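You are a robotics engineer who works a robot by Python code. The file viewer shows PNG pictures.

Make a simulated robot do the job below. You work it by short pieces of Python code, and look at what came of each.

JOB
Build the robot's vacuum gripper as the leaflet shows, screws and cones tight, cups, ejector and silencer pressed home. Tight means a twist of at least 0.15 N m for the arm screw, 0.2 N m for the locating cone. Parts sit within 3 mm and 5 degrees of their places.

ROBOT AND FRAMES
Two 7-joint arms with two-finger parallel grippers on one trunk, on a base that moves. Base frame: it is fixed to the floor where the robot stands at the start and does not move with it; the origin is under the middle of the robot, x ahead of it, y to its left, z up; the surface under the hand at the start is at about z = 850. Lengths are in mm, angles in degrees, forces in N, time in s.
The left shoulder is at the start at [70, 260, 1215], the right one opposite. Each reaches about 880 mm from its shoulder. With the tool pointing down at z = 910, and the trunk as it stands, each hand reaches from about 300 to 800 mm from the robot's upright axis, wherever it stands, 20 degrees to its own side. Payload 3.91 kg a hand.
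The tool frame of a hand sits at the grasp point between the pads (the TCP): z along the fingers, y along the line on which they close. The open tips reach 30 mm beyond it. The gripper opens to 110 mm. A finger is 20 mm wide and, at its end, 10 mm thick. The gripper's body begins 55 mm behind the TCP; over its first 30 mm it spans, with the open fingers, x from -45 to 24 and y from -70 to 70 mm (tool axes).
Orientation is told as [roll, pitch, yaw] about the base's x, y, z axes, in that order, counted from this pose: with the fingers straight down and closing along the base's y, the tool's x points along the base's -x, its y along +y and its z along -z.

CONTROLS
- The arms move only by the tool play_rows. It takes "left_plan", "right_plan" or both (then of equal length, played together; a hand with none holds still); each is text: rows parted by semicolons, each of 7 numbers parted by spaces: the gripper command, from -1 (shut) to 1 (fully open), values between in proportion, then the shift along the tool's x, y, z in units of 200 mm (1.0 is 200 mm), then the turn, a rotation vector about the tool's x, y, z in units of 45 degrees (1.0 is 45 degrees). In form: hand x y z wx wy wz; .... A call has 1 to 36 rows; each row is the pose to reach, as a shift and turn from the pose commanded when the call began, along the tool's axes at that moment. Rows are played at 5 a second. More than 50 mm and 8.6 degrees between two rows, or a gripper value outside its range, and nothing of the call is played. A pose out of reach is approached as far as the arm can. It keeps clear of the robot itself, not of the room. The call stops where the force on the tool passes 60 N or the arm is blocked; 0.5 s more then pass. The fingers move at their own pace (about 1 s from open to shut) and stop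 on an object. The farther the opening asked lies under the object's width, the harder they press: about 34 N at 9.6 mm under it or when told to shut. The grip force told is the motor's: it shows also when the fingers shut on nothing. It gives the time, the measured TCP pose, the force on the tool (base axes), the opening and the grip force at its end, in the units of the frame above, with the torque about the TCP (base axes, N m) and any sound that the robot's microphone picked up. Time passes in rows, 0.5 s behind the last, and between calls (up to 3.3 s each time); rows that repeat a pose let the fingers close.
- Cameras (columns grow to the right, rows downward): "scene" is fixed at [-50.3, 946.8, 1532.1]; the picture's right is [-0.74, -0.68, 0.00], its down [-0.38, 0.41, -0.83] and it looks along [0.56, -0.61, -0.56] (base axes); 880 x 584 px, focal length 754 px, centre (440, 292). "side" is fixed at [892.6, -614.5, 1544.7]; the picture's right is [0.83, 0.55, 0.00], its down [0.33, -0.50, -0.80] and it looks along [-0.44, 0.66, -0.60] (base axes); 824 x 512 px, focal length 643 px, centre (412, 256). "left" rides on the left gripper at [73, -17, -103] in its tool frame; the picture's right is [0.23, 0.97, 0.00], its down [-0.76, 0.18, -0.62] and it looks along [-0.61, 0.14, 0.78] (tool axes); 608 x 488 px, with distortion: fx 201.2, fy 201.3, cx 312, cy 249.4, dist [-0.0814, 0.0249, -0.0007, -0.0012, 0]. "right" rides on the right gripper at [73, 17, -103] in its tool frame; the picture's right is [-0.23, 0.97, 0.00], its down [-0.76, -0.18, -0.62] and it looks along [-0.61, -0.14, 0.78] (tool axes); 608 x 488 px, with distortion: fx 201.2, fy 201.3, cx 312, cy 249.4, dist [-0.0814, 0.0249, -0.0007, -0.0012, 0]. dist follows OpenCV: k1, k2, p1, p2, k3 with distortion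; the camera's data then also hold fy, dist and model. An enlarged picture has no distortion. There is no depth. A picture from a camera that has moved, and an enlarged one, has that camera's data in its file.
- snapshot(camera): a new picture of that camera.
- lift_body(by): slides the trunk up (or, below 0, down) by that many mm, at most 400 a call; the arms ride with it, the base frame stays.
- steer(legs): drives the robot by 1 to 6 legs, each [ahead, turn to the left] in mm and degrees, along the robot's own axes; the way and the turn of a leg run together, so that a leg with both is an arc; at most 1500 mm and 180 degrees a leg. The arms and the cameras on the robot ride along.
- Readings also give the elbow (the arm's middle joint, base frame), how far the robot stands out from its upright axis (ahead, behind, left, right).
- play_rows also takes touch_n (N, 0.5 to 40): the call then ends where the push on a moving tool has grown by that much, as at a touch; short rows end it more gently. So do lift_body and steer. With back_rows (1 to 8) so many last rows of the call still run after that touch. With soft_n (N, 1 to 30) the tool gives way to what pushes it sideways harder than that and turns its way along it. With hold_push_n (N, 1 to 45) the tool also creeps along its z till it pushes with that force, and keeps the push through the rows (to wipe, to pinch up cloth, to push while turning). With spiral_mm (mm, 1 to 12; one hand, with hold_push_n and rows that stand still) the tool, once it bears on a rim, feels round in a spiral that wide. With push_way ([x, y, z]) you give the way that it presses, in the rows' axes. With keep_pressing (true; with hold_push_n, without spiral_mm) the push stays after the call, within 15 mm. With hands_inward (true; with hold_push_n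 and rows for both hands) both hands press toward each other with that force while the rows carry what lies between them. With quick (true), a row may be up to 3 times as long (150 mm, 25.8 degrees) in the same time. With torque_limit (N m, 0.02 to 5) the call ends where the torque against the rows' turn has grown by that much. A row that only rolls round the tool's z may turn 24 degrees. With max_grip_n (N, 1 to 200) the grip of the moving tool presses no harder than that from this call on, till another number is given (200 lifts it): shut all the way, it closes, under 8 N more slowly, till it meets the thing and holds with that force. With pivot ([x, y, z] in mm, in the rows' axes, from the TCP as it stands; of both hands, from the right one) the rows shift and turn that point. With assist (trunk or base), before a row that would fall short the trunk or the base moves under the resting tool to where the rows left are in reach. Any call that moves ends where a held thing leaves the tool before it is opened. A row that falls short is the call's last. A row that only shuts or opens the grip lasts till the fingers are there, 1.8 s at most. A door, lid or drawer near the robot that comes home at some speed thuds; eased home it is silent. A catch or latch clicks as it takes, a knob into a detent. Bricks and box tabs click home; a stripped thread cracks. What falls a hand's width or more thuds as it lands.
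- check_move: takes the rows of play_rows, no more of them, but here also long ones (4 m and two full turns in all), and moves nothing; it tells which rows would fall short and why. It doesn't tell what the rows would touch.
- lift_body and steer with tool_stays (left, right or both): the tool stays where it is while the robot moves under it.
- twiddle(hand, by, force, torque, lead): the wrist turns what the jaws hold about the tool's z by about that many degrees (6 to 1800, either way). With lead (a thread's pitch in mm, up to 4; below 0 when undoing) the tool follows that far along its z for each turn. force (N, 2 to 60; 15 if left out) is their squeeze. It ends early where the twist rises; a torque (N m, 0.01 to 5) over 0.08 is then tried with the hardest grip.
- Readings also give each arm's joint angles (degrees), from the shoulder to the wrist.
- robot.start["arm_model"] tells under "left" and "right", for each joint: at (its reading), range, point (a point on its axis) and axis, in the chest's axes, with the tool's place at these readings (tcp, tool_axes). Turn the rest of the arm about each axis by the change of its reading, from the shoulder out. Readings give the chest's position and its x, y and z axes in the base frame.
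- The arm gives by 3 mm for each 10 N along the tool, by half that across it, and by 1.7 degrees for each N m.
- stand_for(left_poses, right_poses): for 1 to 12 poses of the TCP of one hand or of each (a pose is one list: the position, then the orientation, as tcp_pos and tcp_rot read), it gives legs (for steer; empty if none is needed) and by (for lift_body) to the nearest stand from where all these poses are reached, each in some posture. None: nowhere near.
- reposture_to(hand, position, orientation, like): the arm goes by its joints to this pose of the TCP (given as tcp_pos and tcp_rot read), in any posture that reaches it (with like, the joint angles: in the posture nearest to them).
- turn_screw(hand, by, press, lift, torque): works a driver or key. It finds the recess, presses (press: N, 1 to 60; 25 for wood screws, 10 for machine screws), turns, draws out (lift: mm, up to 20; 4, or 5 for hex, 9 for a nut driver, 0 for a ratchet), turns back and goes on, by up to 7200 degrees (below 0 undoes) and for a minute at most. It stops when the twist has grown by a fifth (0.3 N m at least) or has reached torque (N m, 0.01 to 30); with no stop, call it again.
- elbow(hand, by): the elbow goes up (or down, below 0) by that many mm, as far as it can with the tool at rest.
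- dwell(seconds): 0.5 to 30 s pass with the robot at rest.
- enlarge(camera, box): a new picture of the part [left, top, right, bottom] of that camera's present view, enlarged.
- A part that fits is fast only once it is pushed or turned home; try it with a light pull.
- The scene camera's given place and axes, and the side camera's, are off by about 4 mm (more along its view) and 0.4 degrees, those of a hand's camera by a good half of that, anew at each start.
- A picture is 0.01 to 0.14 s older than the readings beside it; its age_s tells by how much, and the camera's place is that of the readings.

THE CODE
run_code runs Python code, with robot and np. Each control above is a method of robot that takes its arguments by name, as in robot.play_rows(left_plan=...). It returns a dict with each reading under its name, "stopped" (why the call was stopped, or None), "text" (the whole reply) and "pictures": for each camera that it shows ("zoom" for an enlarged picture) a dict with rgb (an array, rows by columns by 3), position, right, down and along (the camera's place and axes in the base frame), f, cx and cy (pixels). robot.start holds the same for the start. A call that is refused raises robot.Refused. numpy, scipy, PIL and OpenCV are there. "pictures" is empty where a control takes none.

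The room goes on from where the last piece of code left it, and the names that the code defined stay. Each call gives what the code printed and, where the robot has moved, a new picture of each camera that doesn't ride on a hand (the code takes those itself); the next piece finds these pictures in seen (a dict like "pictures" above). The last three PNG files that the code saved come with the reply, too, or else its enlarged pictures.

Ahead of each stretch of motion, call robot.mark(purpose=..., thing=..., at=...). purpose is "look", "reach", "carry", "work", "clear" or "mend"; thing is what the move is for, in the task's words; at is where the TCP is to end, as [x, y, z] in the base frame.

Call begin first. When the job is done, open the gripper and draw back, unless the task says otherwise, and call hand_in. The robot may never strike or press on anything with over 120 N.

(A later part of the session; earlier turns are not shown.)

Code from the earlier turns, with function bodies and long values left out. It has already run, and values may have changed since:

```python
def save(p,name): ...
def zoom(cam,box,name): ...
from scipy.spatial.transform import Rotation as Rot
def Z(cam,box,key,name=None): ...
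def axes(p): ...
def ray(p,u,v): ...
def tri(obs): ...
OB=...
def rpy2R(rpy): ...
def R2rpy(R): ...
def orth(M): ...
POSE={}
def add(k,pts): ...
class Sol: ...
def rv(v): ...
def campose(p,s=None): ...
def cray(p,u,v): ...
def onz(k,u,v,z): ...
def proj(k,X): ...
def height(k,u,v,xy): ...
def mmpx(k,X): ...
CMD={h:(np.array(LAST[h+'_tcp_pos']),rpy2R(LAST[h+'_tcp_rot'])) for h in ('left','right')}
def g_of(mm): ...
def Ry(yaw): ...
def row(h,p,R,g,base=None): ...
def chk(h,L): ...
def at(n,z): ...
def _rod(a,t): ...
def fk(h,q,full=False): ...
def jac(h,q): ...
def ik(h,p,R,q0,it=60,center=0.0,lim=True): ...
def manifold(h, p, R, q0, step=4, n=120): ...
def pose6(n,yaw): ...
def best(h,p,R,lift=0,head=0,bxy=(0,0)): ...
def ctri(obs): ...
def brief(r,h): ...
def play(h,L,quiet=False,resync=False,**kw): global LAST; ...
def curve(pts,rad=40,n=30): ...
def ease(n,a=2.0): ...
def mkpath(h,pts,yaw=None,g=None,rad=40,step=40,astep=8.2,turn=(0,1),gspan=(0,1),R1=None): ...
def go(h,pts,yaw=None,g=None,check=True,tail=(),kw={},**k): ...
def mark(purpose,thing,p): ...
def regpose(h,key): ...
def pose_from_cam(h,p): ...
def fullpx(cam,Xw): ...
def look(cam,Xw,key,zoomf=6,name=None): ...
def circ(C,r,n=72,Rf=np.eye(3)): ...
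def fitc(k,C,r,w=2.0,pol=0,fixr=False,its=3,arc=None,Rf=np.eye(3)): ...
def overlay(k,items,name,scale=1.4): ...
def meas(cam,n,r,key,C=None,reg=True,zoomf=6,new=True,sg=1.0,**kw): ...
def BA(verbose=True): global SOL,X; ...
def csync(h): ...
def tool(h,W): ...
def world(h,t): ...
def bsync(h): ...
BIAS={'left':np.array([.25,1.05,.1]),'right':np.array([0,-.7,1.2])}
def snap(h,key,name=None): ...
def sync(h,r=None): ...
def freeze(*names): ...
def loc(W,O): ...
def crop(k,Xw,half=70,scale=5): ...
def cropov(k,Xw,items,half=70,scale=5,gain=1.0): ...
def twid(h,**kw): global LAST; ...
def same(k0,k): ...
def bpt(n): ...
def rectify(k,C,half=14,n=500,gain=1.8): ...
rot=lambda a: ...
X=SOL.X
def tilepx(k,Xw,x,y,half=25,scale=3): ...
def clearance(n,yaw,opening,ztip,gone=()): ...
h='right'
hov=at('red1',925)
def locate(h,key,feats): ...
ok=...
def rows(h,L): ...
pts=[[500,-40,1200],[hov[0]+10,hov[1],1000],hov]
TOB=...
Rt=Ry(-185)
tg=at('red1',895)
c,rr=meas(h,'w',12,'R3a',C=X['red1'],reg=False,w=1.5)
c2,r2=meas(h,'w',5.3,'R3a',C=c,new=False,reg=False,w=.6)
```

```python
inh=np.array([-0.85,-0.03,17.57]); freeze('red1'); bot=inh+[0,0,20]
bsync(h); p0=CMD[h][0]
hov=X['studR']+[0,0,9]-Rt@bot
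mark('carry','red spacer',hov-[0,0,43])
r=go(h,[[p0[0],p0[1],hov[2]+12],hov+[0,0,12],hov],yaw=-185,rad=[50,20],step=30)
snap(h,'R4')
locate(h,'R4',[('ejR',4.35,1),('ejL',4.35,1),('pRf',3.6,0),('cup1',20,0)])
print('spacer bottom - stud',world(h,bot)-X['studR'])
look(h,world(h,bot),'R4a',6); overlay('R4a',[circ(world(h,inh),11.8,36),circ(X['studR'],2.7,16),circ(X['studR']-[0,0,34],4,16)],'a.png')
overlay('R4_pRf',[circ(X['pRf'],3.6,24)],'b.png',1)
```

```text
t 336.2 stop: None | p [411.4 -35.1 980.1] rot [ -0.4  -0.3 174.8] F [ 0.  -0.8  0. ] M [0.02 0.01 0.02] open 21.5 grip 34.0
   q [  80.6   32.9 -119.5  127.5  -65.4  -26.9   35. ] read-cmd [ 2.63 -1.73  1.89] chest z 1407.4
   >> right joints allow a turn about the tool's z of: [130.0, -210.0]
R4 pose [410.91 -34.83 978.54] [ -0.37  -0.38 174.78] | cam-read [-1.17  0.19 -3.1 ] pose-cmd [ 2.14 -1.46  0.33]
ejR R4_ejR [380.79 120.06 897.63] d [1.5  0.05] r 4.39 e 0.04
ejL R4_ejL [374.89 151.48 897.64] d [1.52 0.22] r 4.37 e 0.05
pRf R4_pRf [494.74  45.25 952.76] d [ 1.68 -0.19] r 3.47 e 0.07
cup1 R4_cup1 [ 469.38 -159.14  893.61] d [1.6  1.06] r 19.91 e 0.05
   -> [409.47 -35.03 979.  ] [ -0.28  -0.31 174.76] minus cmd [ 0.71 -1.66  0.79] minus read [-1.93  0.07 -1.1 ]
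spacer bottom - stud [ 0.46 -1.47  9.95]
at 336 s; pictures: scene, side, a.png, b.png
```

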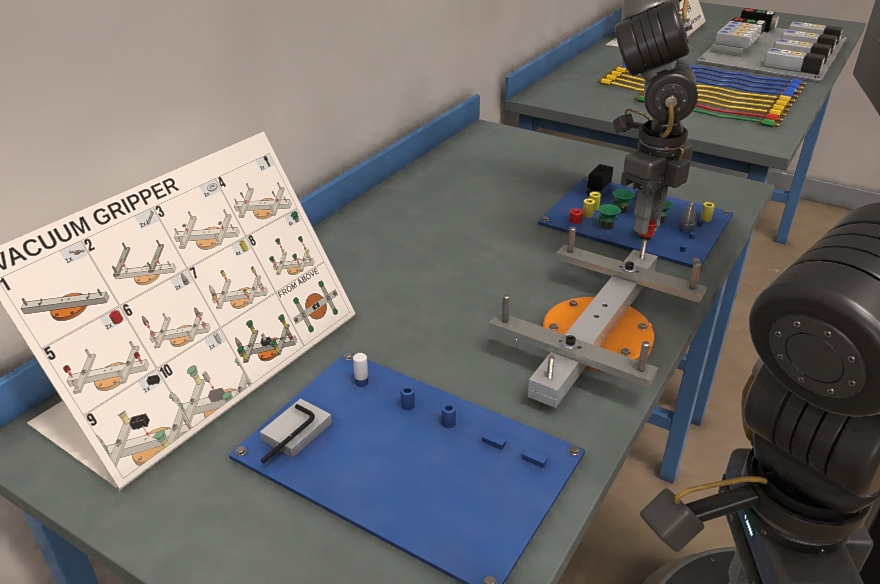

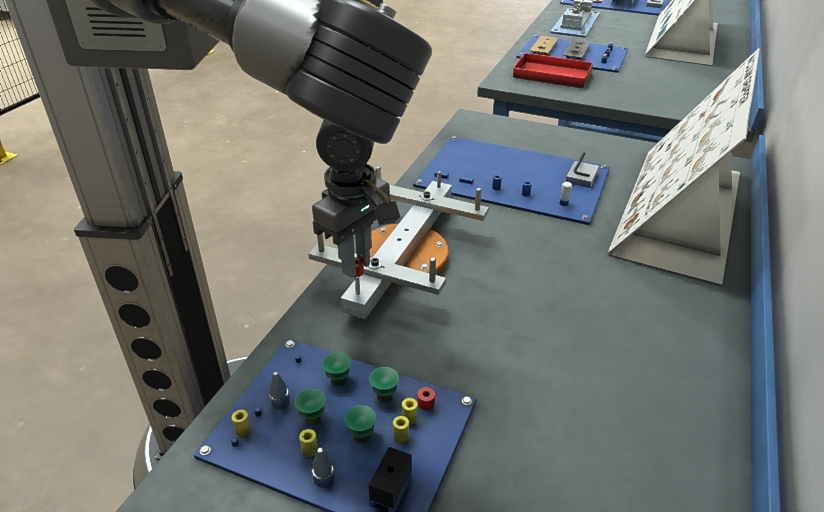

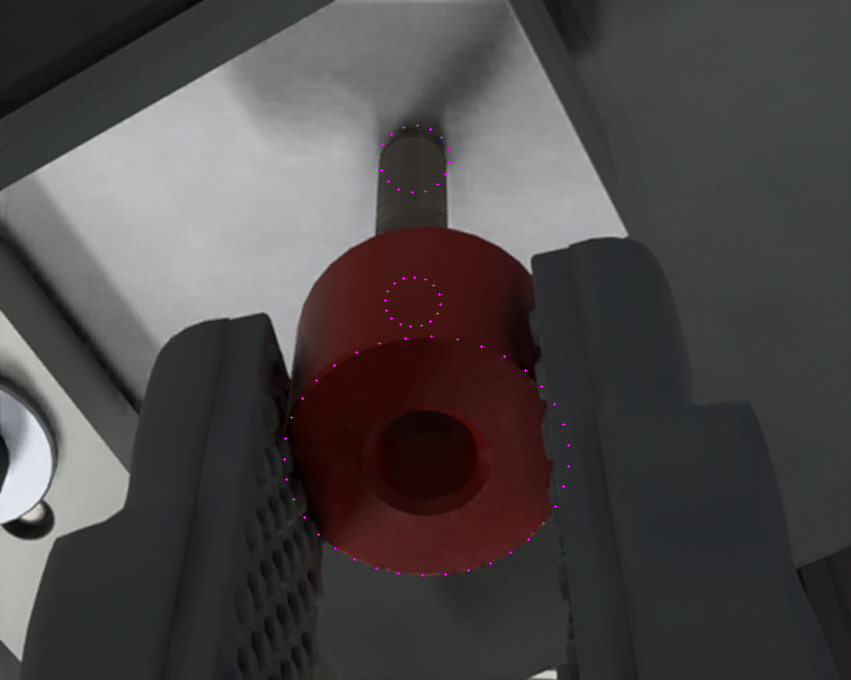

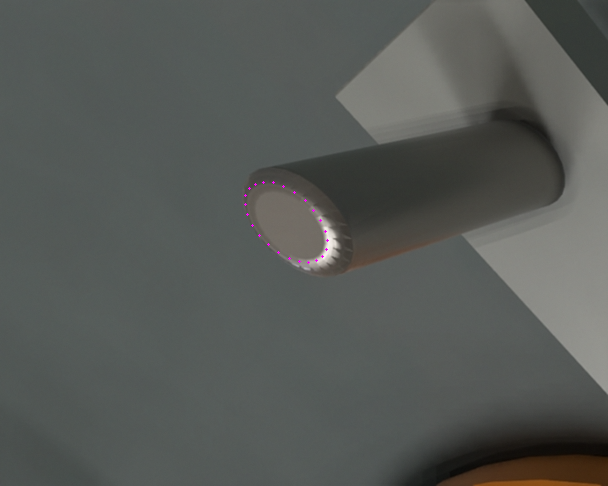

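```python
def lower(h,seat,R,zs,touch,g=-1):
    return play(h,[(seat+[0,0,z],R,g) for z in zs],touch_n=touch)
bsync(h); seat=X['studR']-[0,0,34]-Rt@bot; print(seat)
mark('carry','red spacer',seat)
r=lower(h,seat,Rt,(39,35,31,26,21,16,11,6,2,0,-2),6)
snap(h,'R5')
print('bottom',world(h,bot)-X['studR']+[0,0,34])
look(h,world(h,inh),'R5a',6,'a.png');
```

```text
[408.83 -33.35 935.06]
t 339.1 stop: stopped in row 11 (right hand): the force on the tool changed by as much as was asked; the commanded pose now lies on the row's line, as far along as the tool got | p [408.8 -32.2 936.5] rot [  0.    0.1 174.9] F [-0.5  0.2 -0.2] M [0.01 0.02 0.02] open 21.5 grip 33.8
   q [  74.5   31.9 -120.   120.6  -62.1  -30.3   28.9] read-cmd [-0.03  1.15  3.44] chest z 1407.4
   >> right joints allow a turn about the tool's z of: [140.0, -200.0]
   >> stopped in row 11 (right hand): the force on the tool changed by as much as was asked; the commanded pose now lies on the row's line, as far along as the tool got
R5 pose [409.03 -31.7  935.38] [ -0.04   0.03 174.76] | cam-read [ 1.22  0.96 -1.63] pose-cmd [ 0.43  0.2  -0.22]
bottom [0.22 1.68 0.32]
at 339 s; pictures: scene, side, a.png
```

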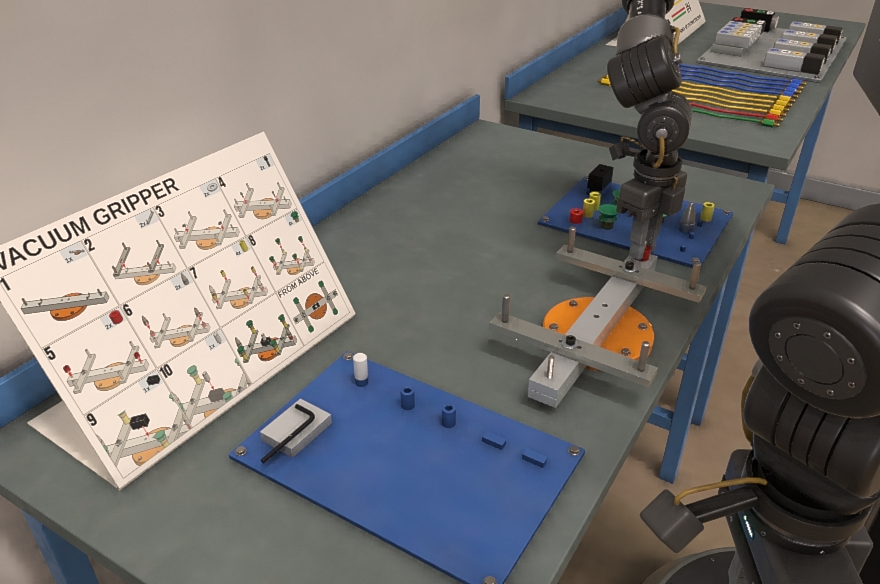

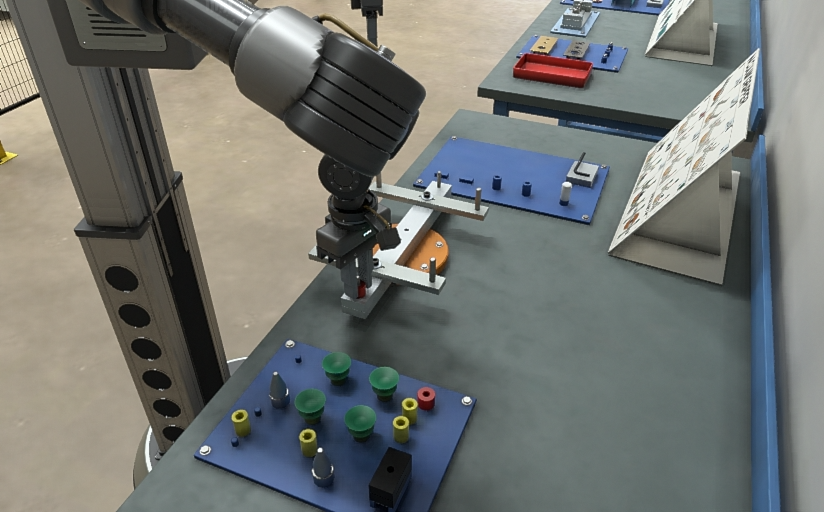

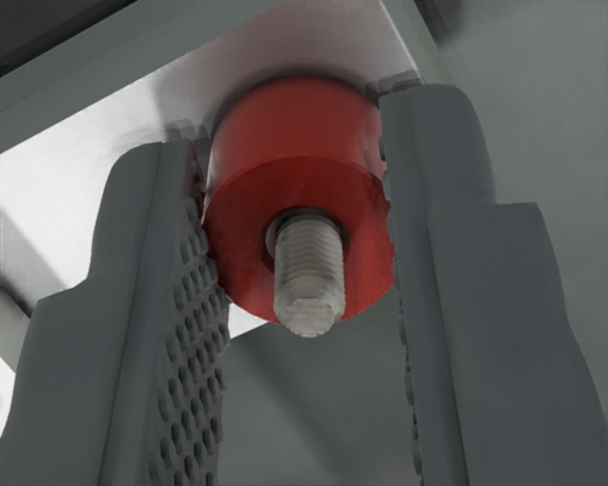

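```python
def release(h,mm,thing):
    p0,Rc=CMD[h]; mark('clear',thing,p0+[0,0,40]); play(h,[(p0,Rc,g_of(mm))],quiet=True)
release(h,35,'red spacer')
p0=CMD[h][0]; tg=at('red2',895); Rt=Ry(-117); g=g_of(35)
mark('reach','red spacer',tg)
r=go(h,[[p0[0],p0[1],985],[tg[0],tg[1],975],tg],yaw=-117,rad=[30,45],step=32,turn=(.12,.75),tail=[(tg,Rt,g),(tg,Rt,-1)])
snap(h,'R6','b.png')
locate(h,'R6',[('yel4',10,0),('cup2',20,0)])
c,rr=meas(h,'w',12,'R6a',C=X['red2'],reg=False,w=2.5); c2,r2=meas(h,'w',5.3,'R6a',C=c,new=False,reg=False,w=.6); print(tool(h,c),tool(h,c2))
overlay('R6a',[circ(c,rr,36),circ(c2,r2,20)],'a.png')
```

```text
t 344.2 stop: None | p [ 594.8 -127.1  895.2] rot [   0.     0.3 -116.6] F [-0.1  0.5  0.9] M [-0.03  0.06  0.03] open 22.7 grip 34.3
   q [  74.9   47.1 -120.9   89.2  -47.5   -9.7  -83.1] read-cmd [ 1.98 -0.57  0.2 ] chest z 1408.6
   >> right joints allow a turn about the tool's z of: [270.0, -100.0]
R6 pose [ 594.2  -126.34  894.06] [   0.05    0.29 -116.55] | cam-read [-1.52  1.83 -1.68] pose-cmd [ 1.38  0.18 -0.94]
yel4 R6_yel4 [ 590.32 -158.95  887.06] d [1.61 1.02] r 9.93 e 0.09
cup2 R6_cup2 [ 539.39 -146.02  893.38] d [0.94 0.39] r 19.41 e 0.29
   -> [ 593.39 -126.7   894.23] [   0.13    0.29 -116.62] minus cmd [ 0.56 -0.17 -0.77] minus read [-1.41  0.4  -0.97]
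w R6a [ 593.54 -126.56  877.03] d [ 0.55 -0.16] r 11.85 e 0.06
w R6a [ 593.39 -126.75  877.03] d [-0.16 -0.19] r 5.33 e 0.02
[ 0.11  0.04 17.2 ] [-0.13 -0.01 17.2 ]
at 344 s; pictures: scene, side, b.png, a.png
```

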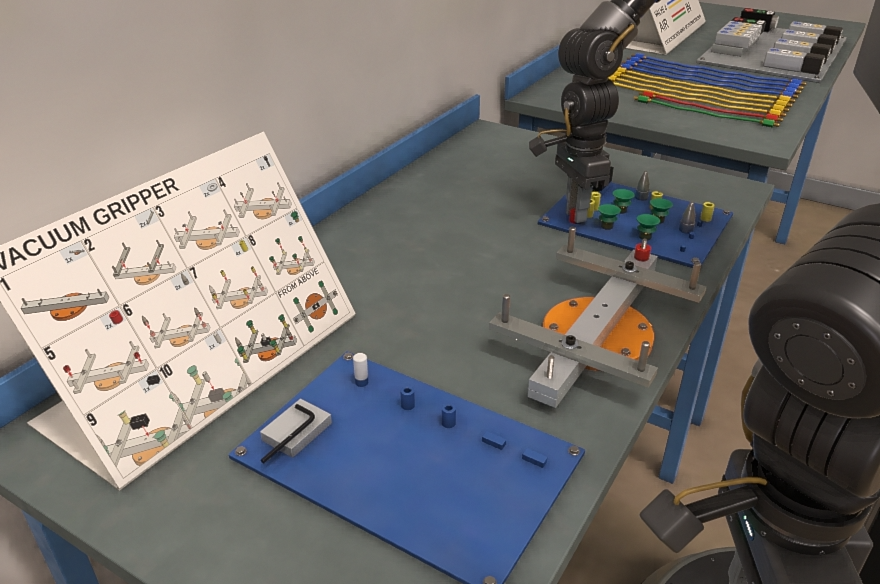

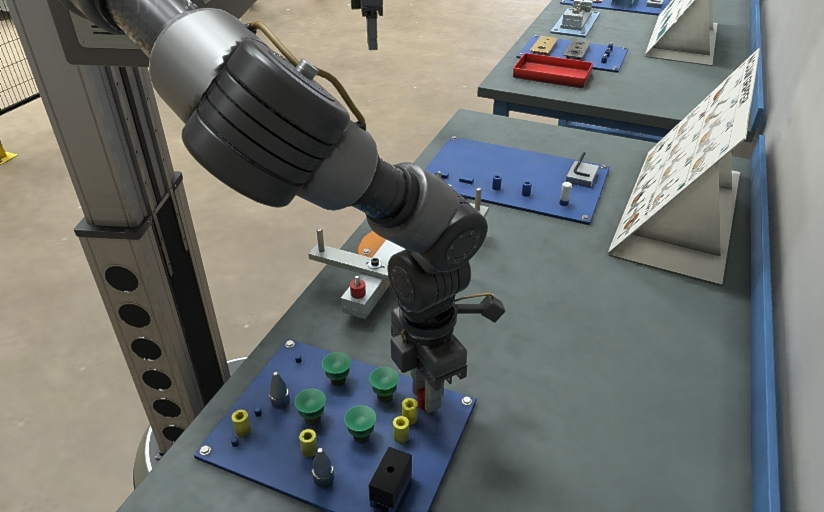

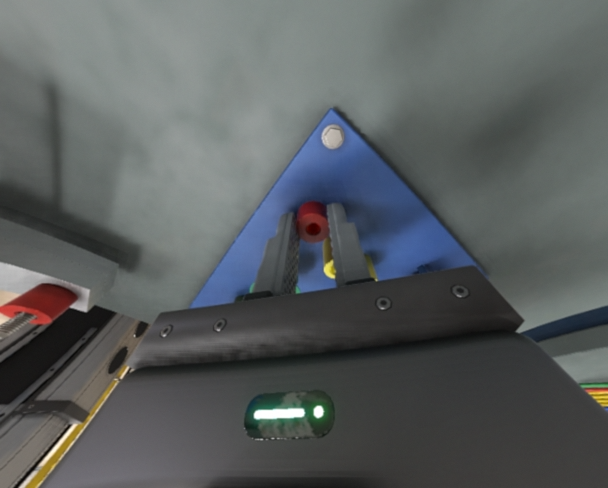

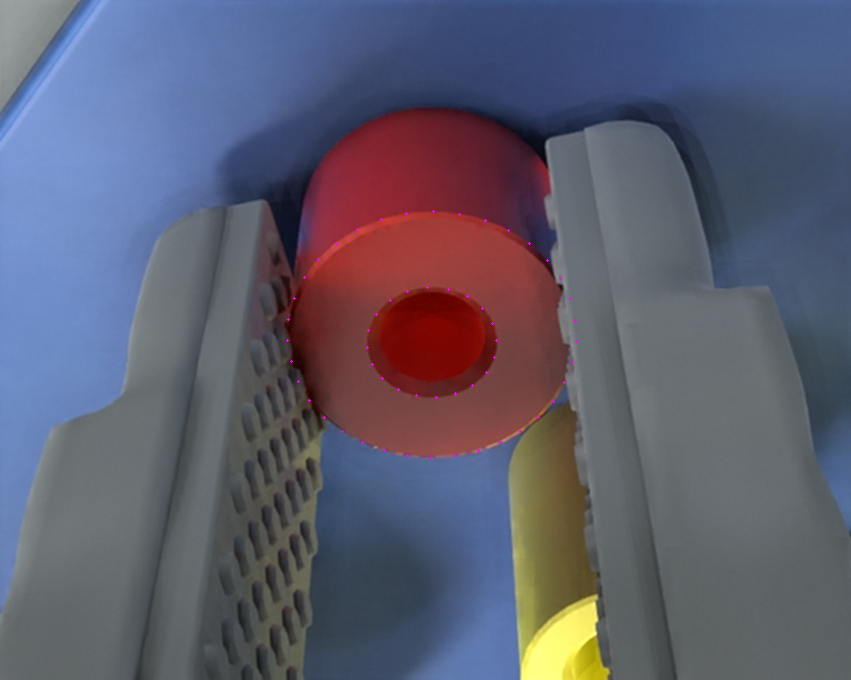

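```python
for n in ('cup2','yel4'): OB[n]=[o for o in OB[n] if not o[0].startswith('R6')]
def locate(h,key,feats):
    for n,rr,pol in feats:
        k=f'{key}_{n}'; c,r1=meas(h,n,rr,k,pol=pol,reg=False,w=2.5 if rr>4 else 2.0)
        c,r1,e=fitc(k,c,r1,w=.8,pol=pol)
        if e<0.11 and abs(r1-rr)<0.35: OB[n].append((k,*proj(k,c),.5 if rr<6 else 1.0))
        else: print('   (not used)')
    BA(False)
    if key in SOL.pose: print('   ->',SOL.pose[key][1],R2rpy(SOL.pose[key][0]),'minus cmd',SOL.pose[key][1]-CMD[h][0],'minus read',SOL.pose[key][1]-POSE[key]['read'])
BIAS['right']=np.array([0.8,-0.2,0.8])
inh=np.array([-0.05,0,17.3]); freeze('red2'); bot=inh+[0,0,20]
bsync(h); p0=CMD[h][0]; Rt=Ry(-169)
hov=X['studL']+[0,0,10]-Rt@bot
mark('carry','red spacer',hov-[0,0,44])
r=go(h,[[p0[0],p0[1],1012],[hov[0],hov[1],1012],hov],yaw=-169,rad=[70,30],step=38,turn=(.15,.9))
snap(h,'R7','b.png')
locate(h,'R7',[('ejR',4.35,1),('ejL',4.35,1),('pLf',3.5,0)])
print('spacer bottom - stud',world(h,bot)-X['studL'])
look(h,world(h,bot),'R7a',6); overlay('R7a',[circ(world(h,inh),11.8,36),circ(X['studL'],2.7,16),circ(X['studL']-[0,0,34],4,16)],'a.png')
```

```text
t 348.2 stop: None | p [348.3 305.5 979.6] rot [   0.    -0.4 -169.1] F [ 1.  -0.9  0.3] M [-0.01  0.    0.  ] open 22.7 grip 33.5
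   q [  78.6  -17.8 -110.9   66.   -69.7   -2.8   13.4] read-cmd [3.15 1.09 0.91] chest z 1408.4
   >> right joints allow a turn about the tool's z of: [160.0, -200.0]
R7 pose [347.53 305.9  978.13] [  -0.01   -0.28 -169.08] | cam-read [-0.7   0.88 -3.04] pose-cmd [ 2.38  1.49 -0.56]
ejR R7_ejR [379.15 120.19 897.35] d [-0.21  0.19] r 4.42 e 0.03
ejL R7_ejL [373.23 151.78 897.37] d [-0.24  0.47] r 4.43 e 0.02
pLf R7_pLf [452.76 262.87 952.53] d [-0.08  1.41] r 3.95 e 0.13
   (not used)
   -> [347.59 305.62 978.17] [  -0.01   -0.28 -169.08] minus cmd [ 2.44  1.21 -0.51] minus read [-0.71  0.12 -1.43]
spacer bottom - stud [2.26 1.14 9.38]
at 348 s; pictures: scene, side, b.png, a.png
```

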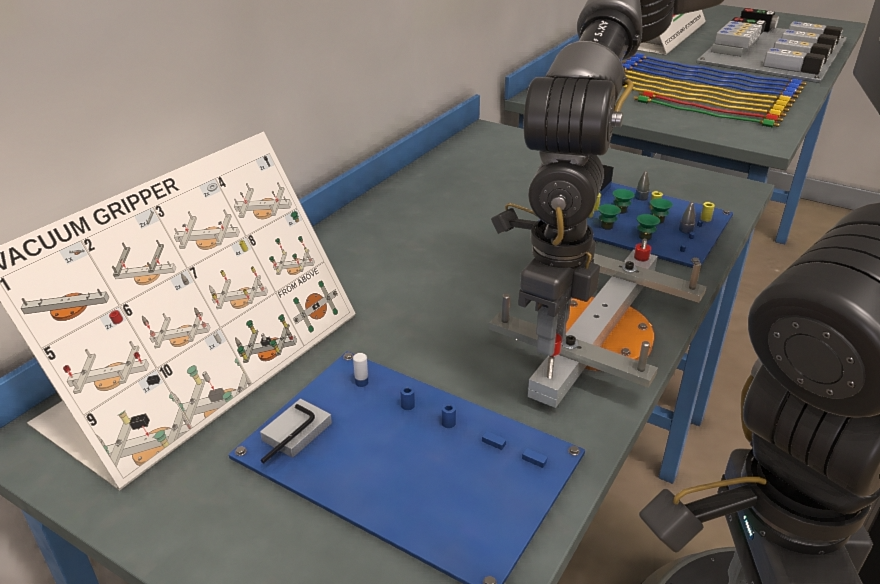

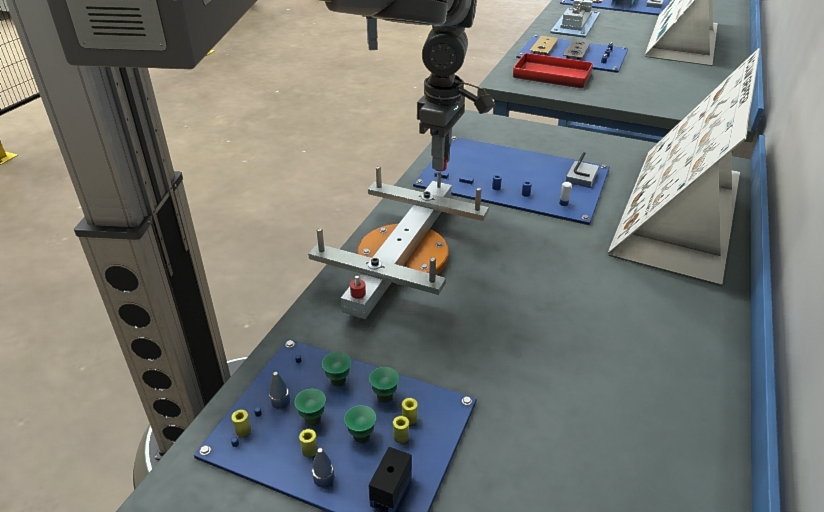

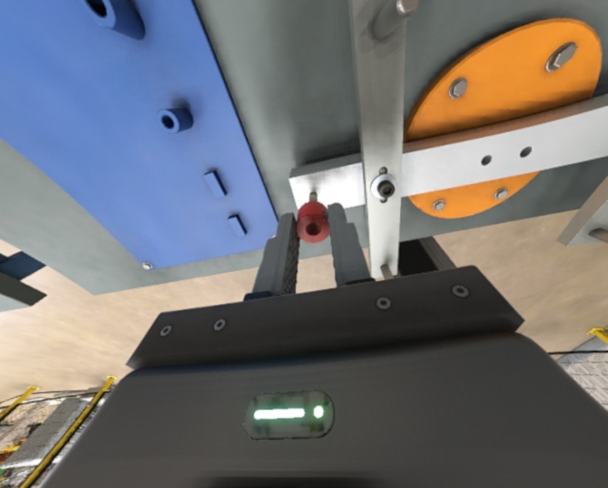

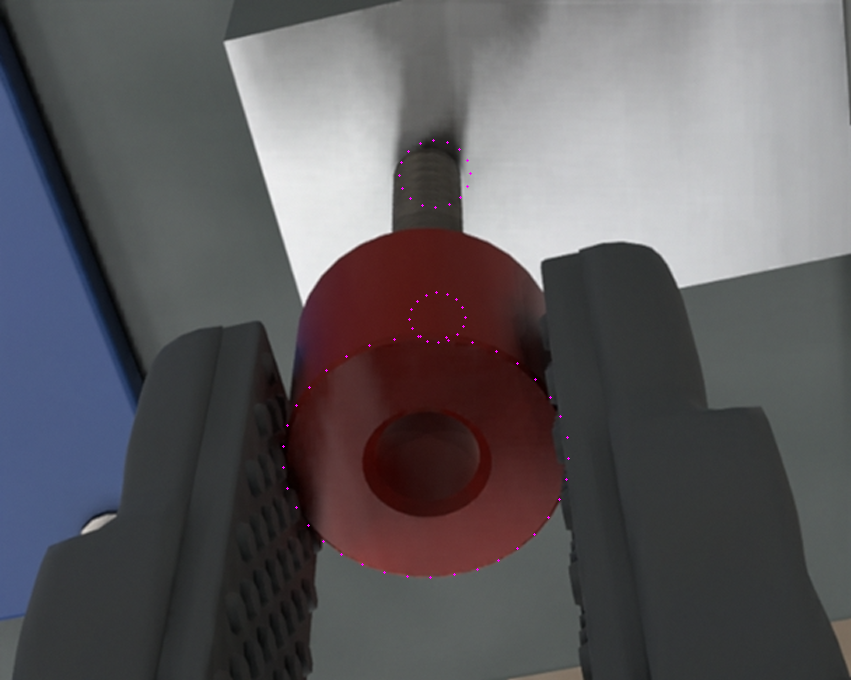

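```python
sb=onz('R7a',427.5/1.4,177/1.4,X['studL'][2]-34); print(sb,X['studL'])
bsync(h); seat=sb-Rt@bot
mark('carry','red spacer',seat)
r=lower(h,seat,Rt,(39,35,31,26,21,16,11,6,2,0,-2),6)
snap(h,'R8')
print('bottom',world(h,bot)-X['studL']+[0,0,34])
look(h,world(h,inh),'R8a',6,'a.png');
```

```text
[344.74 305.19 897.5 ] [345.1  304.44 931.5 ]
t 350.7 stop: None | p [345.5 305.8 935.4] rot [   0.1    0.  -169.1] F [ 0.5 -1.   4.9] M [-0.02 -0.04  0.03] open 22.7 grip 34.1
   q [  73.8  -19.6 -114.6   59.2  -66.2   -3.6    9.5] read-cmd [0.71 0.6  2.6 ] chest z 1407.3
   >> right joints allow a turn about the tool's z of: [180.0, -190.0]
R8 pose [345.08 306.06 934.75] [   0.09   -0.1  -169.1 ] | cam-read [ 0.46  0.39 -0.3 ] pose-cmd [0.29 0.85 1.95]
bottom [-0.12  1.54 -0.05]
at 351 s; pictures: scene, side, a.png
```

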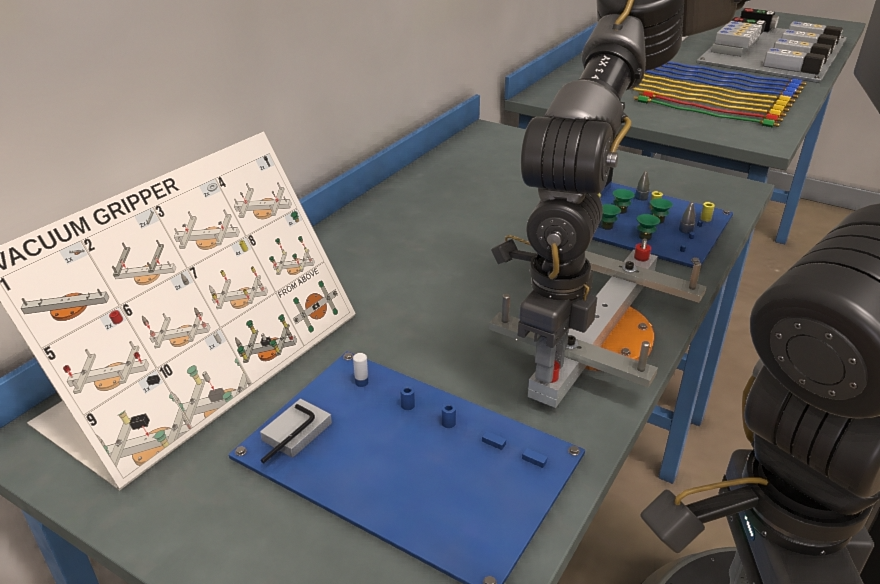

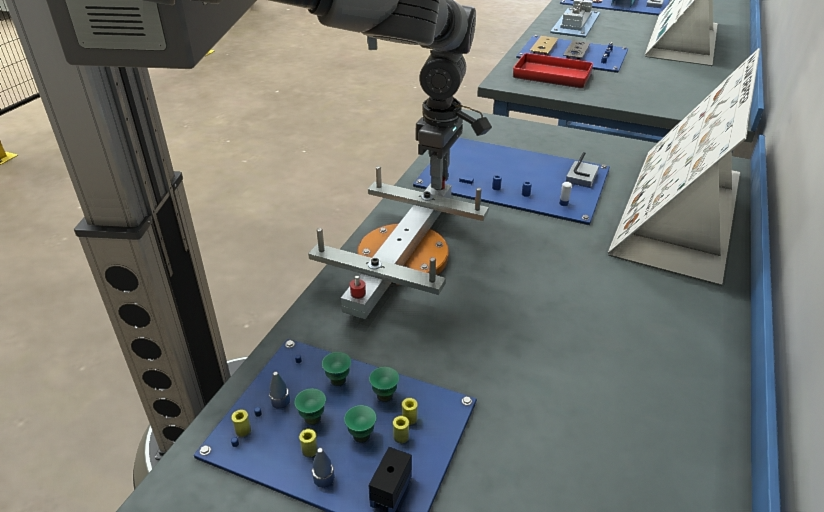

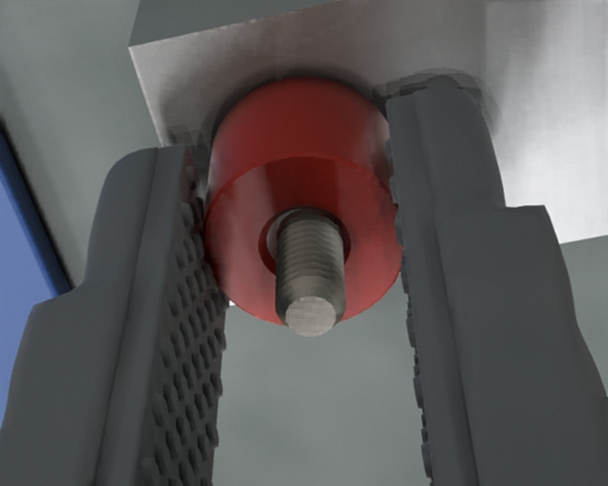

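```python
OB['studL'].append(('R8a',310.5,317,.7))
locate(h,'R8',[('ejR',4.35,1),('ejL',4.35,1)])
release(h,34,'red spacer')
p0=CMD[h][0]; hov=at('cone1',925); Rt=Ry(-170)
mark('reach','locating cone',at('cone1',897))
r=go(h,[[p0[0],p0[1],1000],[420,-100,1000],[hov[0],hov[1],985],hov],yaw=-170,rad=[35,60,35],step=40)
snap(h,'R9','b.png')
locate(h,'R9',[('cone1',2.4,-1),('cup3',20,0),('yel1',10,0),('yel2',10,0)])
print(tool(h,X['cone1']))
look(h,X['cone1']-[0,0,30],'R9a',5); overlay('R9a',[circ(X['cone1'],2.4,12),circ(X['cone1']-[0,0,38],13,36),circ(X['cone1']-[0,0,56],13,36)],'a.png')
```

```text
ejR R8_ejR [379.47 121.41 897.5 ] d [0.14 1.48] r 4.39 e 0.02
ejL R8_ejL [373.59 152.67 897.45] d [0.22 1.27] r 4.40 e 0.03
   -> [345.11 305.39 934.75] [   0.2    -0.12 -169.13] minus cmd [0.32 0.19 1.95] minus read [-0.39 -0.41 -0.65]
t 356.6 stop: None | p [ 425.6 -233.1  926.5] rot [  -0.2    0.1 -170. ] F [ 0.  -0.5  0.7] M [ 0.01 -0.03  0.03] open 33.4 grip 0.0
   q [  68.8   69.  -122.9  124.8  -46.   -33.9  -26.7] read-cmd [-1.    0.01  1.5 ] chest z 1406.0
   >> right joints allow a turn about the tool's z of: [200.0, -140.0]
R9 pose [ 424.89 -232.45  925.45] [  -0.06    0.04 -170.01] | cam-read [-0.5   1.7  -1.63] pose-cmd [-1.7   0.66  0.45]
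cone1 R9_cone1 [ 427.04 -232.71  913.36] d [0.44 0.4 ] r 2.35 e 0.04
cup3 R9_cup3 [ 481.66 -230.13  893.4 ] d [0.17 0.41] r 19.84 e 0.02
yel1 R9_yel1 [ 420.19 -295.25  887.09] d [0.4  0.67] r 9.95 e 0.02
yel2 R9_yel2 [ 511.8  -270.65  887.11] d [0.06 0.76] r 9.94 e 0.02
   -> [ 424.79 -232.79  925.85] [  -0.02    0.06 -170.04] minus cmd [-1.81  0.32  0.85] minus read [-0.81  0.31 -0.65]
[ 1.74  0.59 12.55]
at 357 s; pictures: scene, side, b.png, a.png
```

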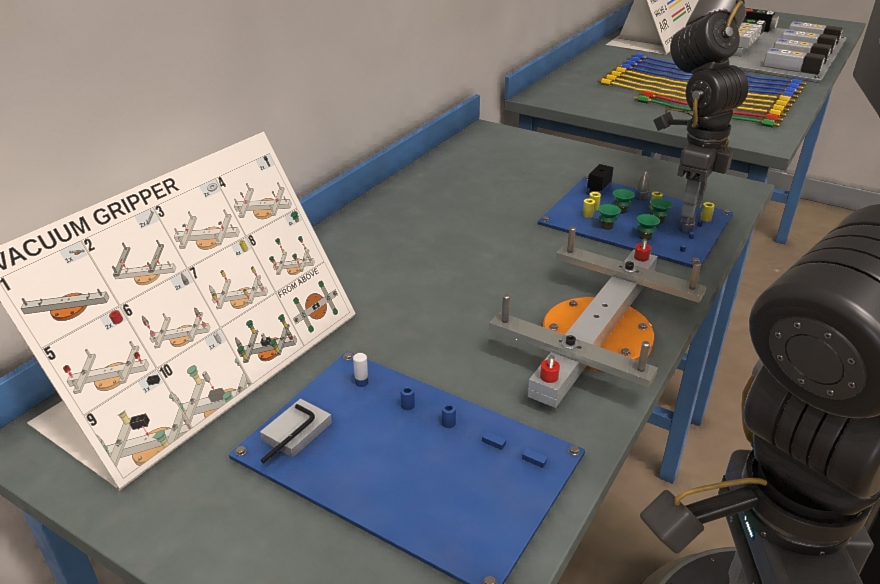

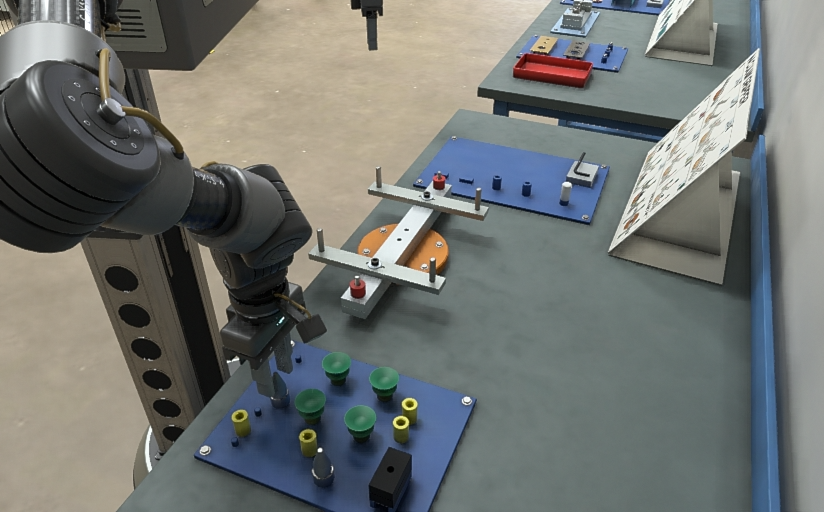

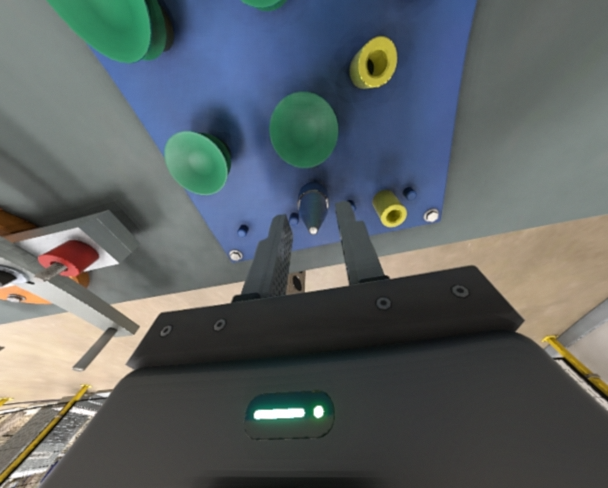

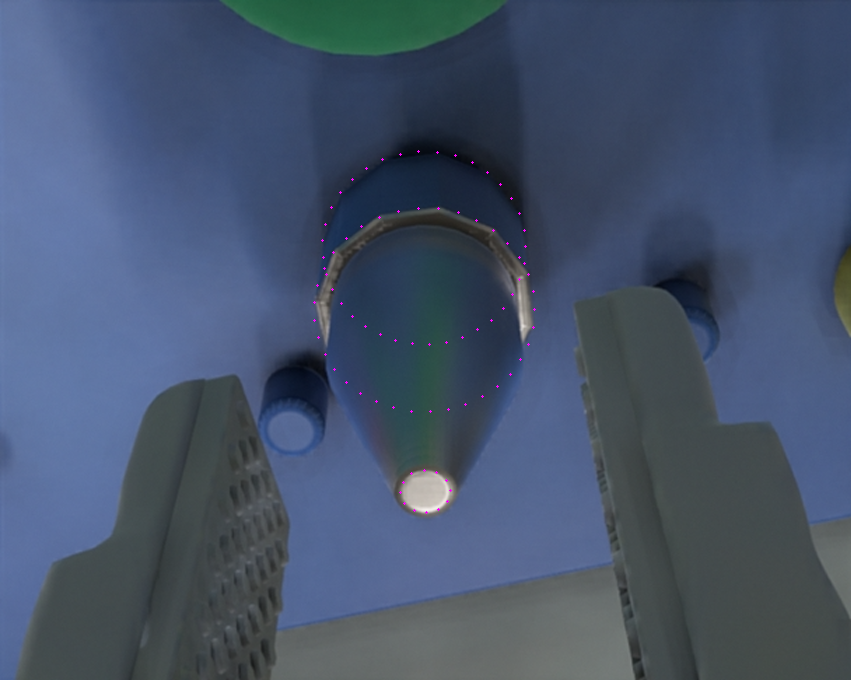

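```python
def facet(k,pts,C,z):
    a=[np.degrees(np.arctan2(*(onz(k,u,v,z)-C)[[1,0]])) for u,v in pts]
    m=np.degrees(np.angle(np.mean(np.exp(1j*np.radians(a)*12))))/12; print(np.round(a,1),'vertex at',m); return m
vtx=facet('R9a',np.array([(437,210),(494,231),(526,274),(384,215),(338,252),(320,303)])/1.4,X['cone1'],875)
yw=vtx+15; yw+=30*np.round((-170-yw)/30); print('yaw',yw,clearance('cone1',yw,33,861,['red1','red2']))
bsync(h); Rt=Ry(yw); tg=at('cone1',897.3)
mark('reach','locating cone',tg)
r=go(h,[tg],yaw=yw,step=14,astep=5,tail=[(tg,Rt,-1)])
snap(h,'R10')
locate(h,'R10',[('cup3',20,0),('yel1',10,0),('yel2',10,0),('cup1',20,0)])
c,rr=meas(h,'w',2.4,'R10b',C=X['cone1'],reg=False,w=2,pol=-1); print('tip in tool',tool(h,c))
look(h,X['cone1']-[0,0,30],'R10a',5); overlay('R10a',[circ(c,2.4,12),circ(c-[0,0,38],13,36),circ(c-[0,0,56],13,36)],'a.png')
```

```text
[ -9.7 -41.3 -70.5  17.4  49.1  80.7] vertex at -10.708122078503685
yaw -175.7081220785037 (np.float64(1.2409257415139896), 'peg0')
t 358.5 stop: None | p [ 427.4 -232.5  898.6] rot [   0.     0.  -175.7] F [ 0.1 -0.6  0.5] M [-0.03 -0.02  0.03] open 24.6 grip 33.8
   q [  64.3   66.9 -122.5  119.8  -41.1  -33.7  -24.9] read-cmd [0.79 0.56 1.3 ] chest z 1406.1
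   >> right joints allow a turn about the tool's z of: [200.0, -150.0]
R10 pose [ 426.63 -232.27  897.73] [   0.07   -0.06 -175.59] | cam-read [-0.69  0.29 -1.05] pose-cmd [0.03 0.78 0.43]
cup3 R10_cup3 [ 481.34 -229.35  893.35] d [-0.16  1.14] r 19.94 e 0.02
yel1 R10_yel1 [ 419.26 -294.83  887.05] d [-0.55  1.02] r 9.71 e 0.08
yel2 R10_yel2 [ 511.55 -270.02  887.05] d [-0.19  1.21] r 9.98 e 0.02
cup1 R10_cup1 [ 467.63 -158.71  893.35] d [-0.21  1.27] r 19.90 e 0.02
   -> [ 426.76 -233.27  897.54] [   0.05    0.03 -175.58] minus cmd [ 0.15 -0.21  0.24] minus read [-0.64 -0.77 -1.06]
w R10b [ 426.72 -233.47  913.35] d [ 0.15 -0.55] r 2.35 e 0.04
tip in tool [ -0.05   0.21 -15.81]
at 359 s; pictures: scene, side, a.png
```

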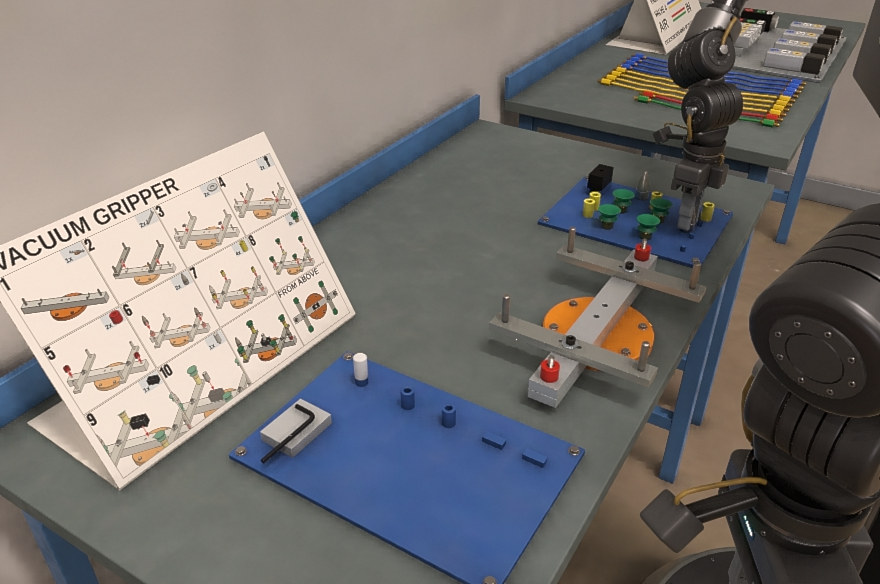

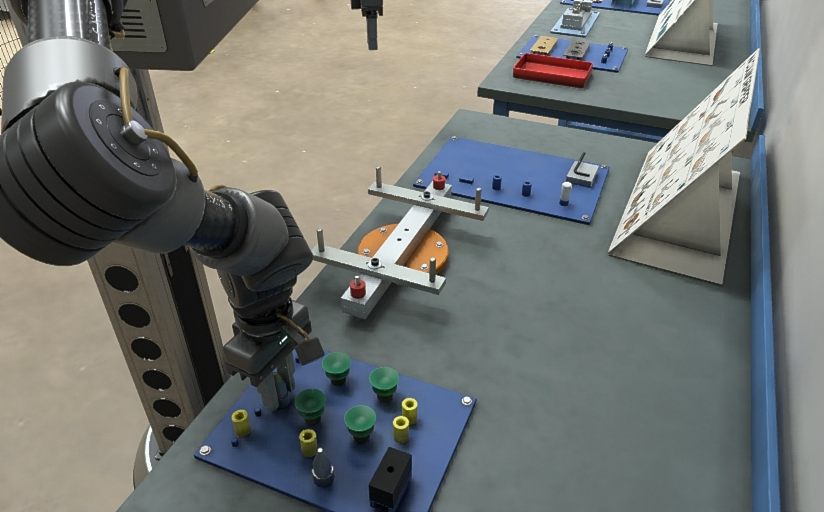

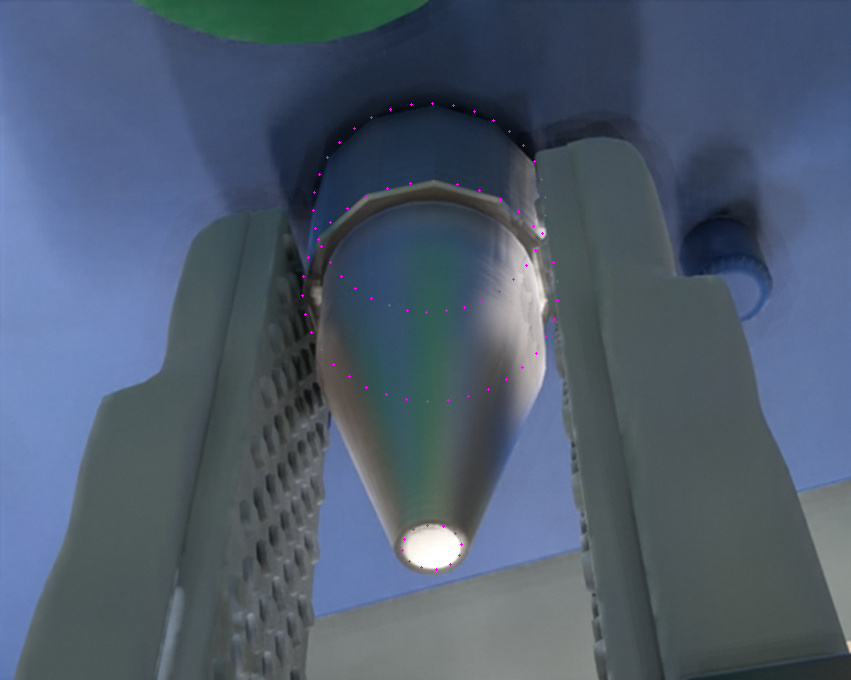

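```python
inh=np.array([0,0.1,-15.8]); freeze('cone1'); bot=np.array([0,0,40.1])
bsync(h); p0=CMD[h][0]; Rt=Ry(-130)
hov=X['studR']+[0,0,9]-Rt@bot
mark('carry','locating cone',hov-[0,0,17])
r=go(h,[[p0[0],p0[1],hov[2]+10],hov+[0,0,10],hov],yaw=-130,rad=[50,20],step=28,turn=(.2,.95))
snap(h,'R11','b.png')
locate(h,'R11',[('cup1',20,0),('cup2',20,0),('pRf',3.5,0)])
print('cone bottom - stud',world(h,bot)-X['studR'])
c,rr=meas(h,'w',2.4,'R11b',C=world(h,inh),reg=False,w=2,pol=-1); print('tip in tool',tool(h,c))
look(h,world(h,bot),'R11a',5); overlay('R11a',[circ(world(h,bot),13,36),circ(X['studR']-[0,0,14],11.8,36),circ(X['studR']-[0,0,34],12,36)],'a.png')
```

```text
t 361.4 stop: None | p [410.1 -32.4 981.8] rot [   0.1   -0.2 -130.2] F [-0.3  0.  -1.2] M [ 0.05  0.03 -0.01] open 24.6 grip 33.9
   q [  78.9   32.8 -116.4  127.3  -69.   -26.6  -18.9] read-cmd [2.16 0.63 1.17] chest z 1407.6
   >> right joints allow a turn about the tool's z of: [190.0, -150.0]
R11 pose [409.41 -32.48 980.37] [   0.11   -0.25 -130.21] | cam-read [-0.45 -0.74 -2.92] pose-cmd [ 1.46  0.55 -0.26]
cup1 R11_cup1 [ 467.41 -159.33  893.4 ] d [-0.38  0.53] r 19.91 e 0.03
cup2 R11_cup2 [ 538.   -145.63  893.42] d [-0.38  0.55] r 19.91 e 0.03
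pRf R11_pRf [493.53  45.16 952.64] d [ 0.31 -0.47] r 2.84 e 0.19
   (not used)
   -> [409.6  -32.68 980.44] [   0.17   -0.26 -130.2 ] minus cmd [ 1.66  0.36 -0.18] minus read [-0.5  -0.28 -1.36]
cone bottom - stud [1.66 0.13 8.84]
w R11b [409.69 -32.68 996.24] d [-0.   -0.02] r 2.40 e 0.06
tip in tool [ -0.01   0.11 -15.8 ]
at 361 s; pictures: scene, side, b.png, a.png
```

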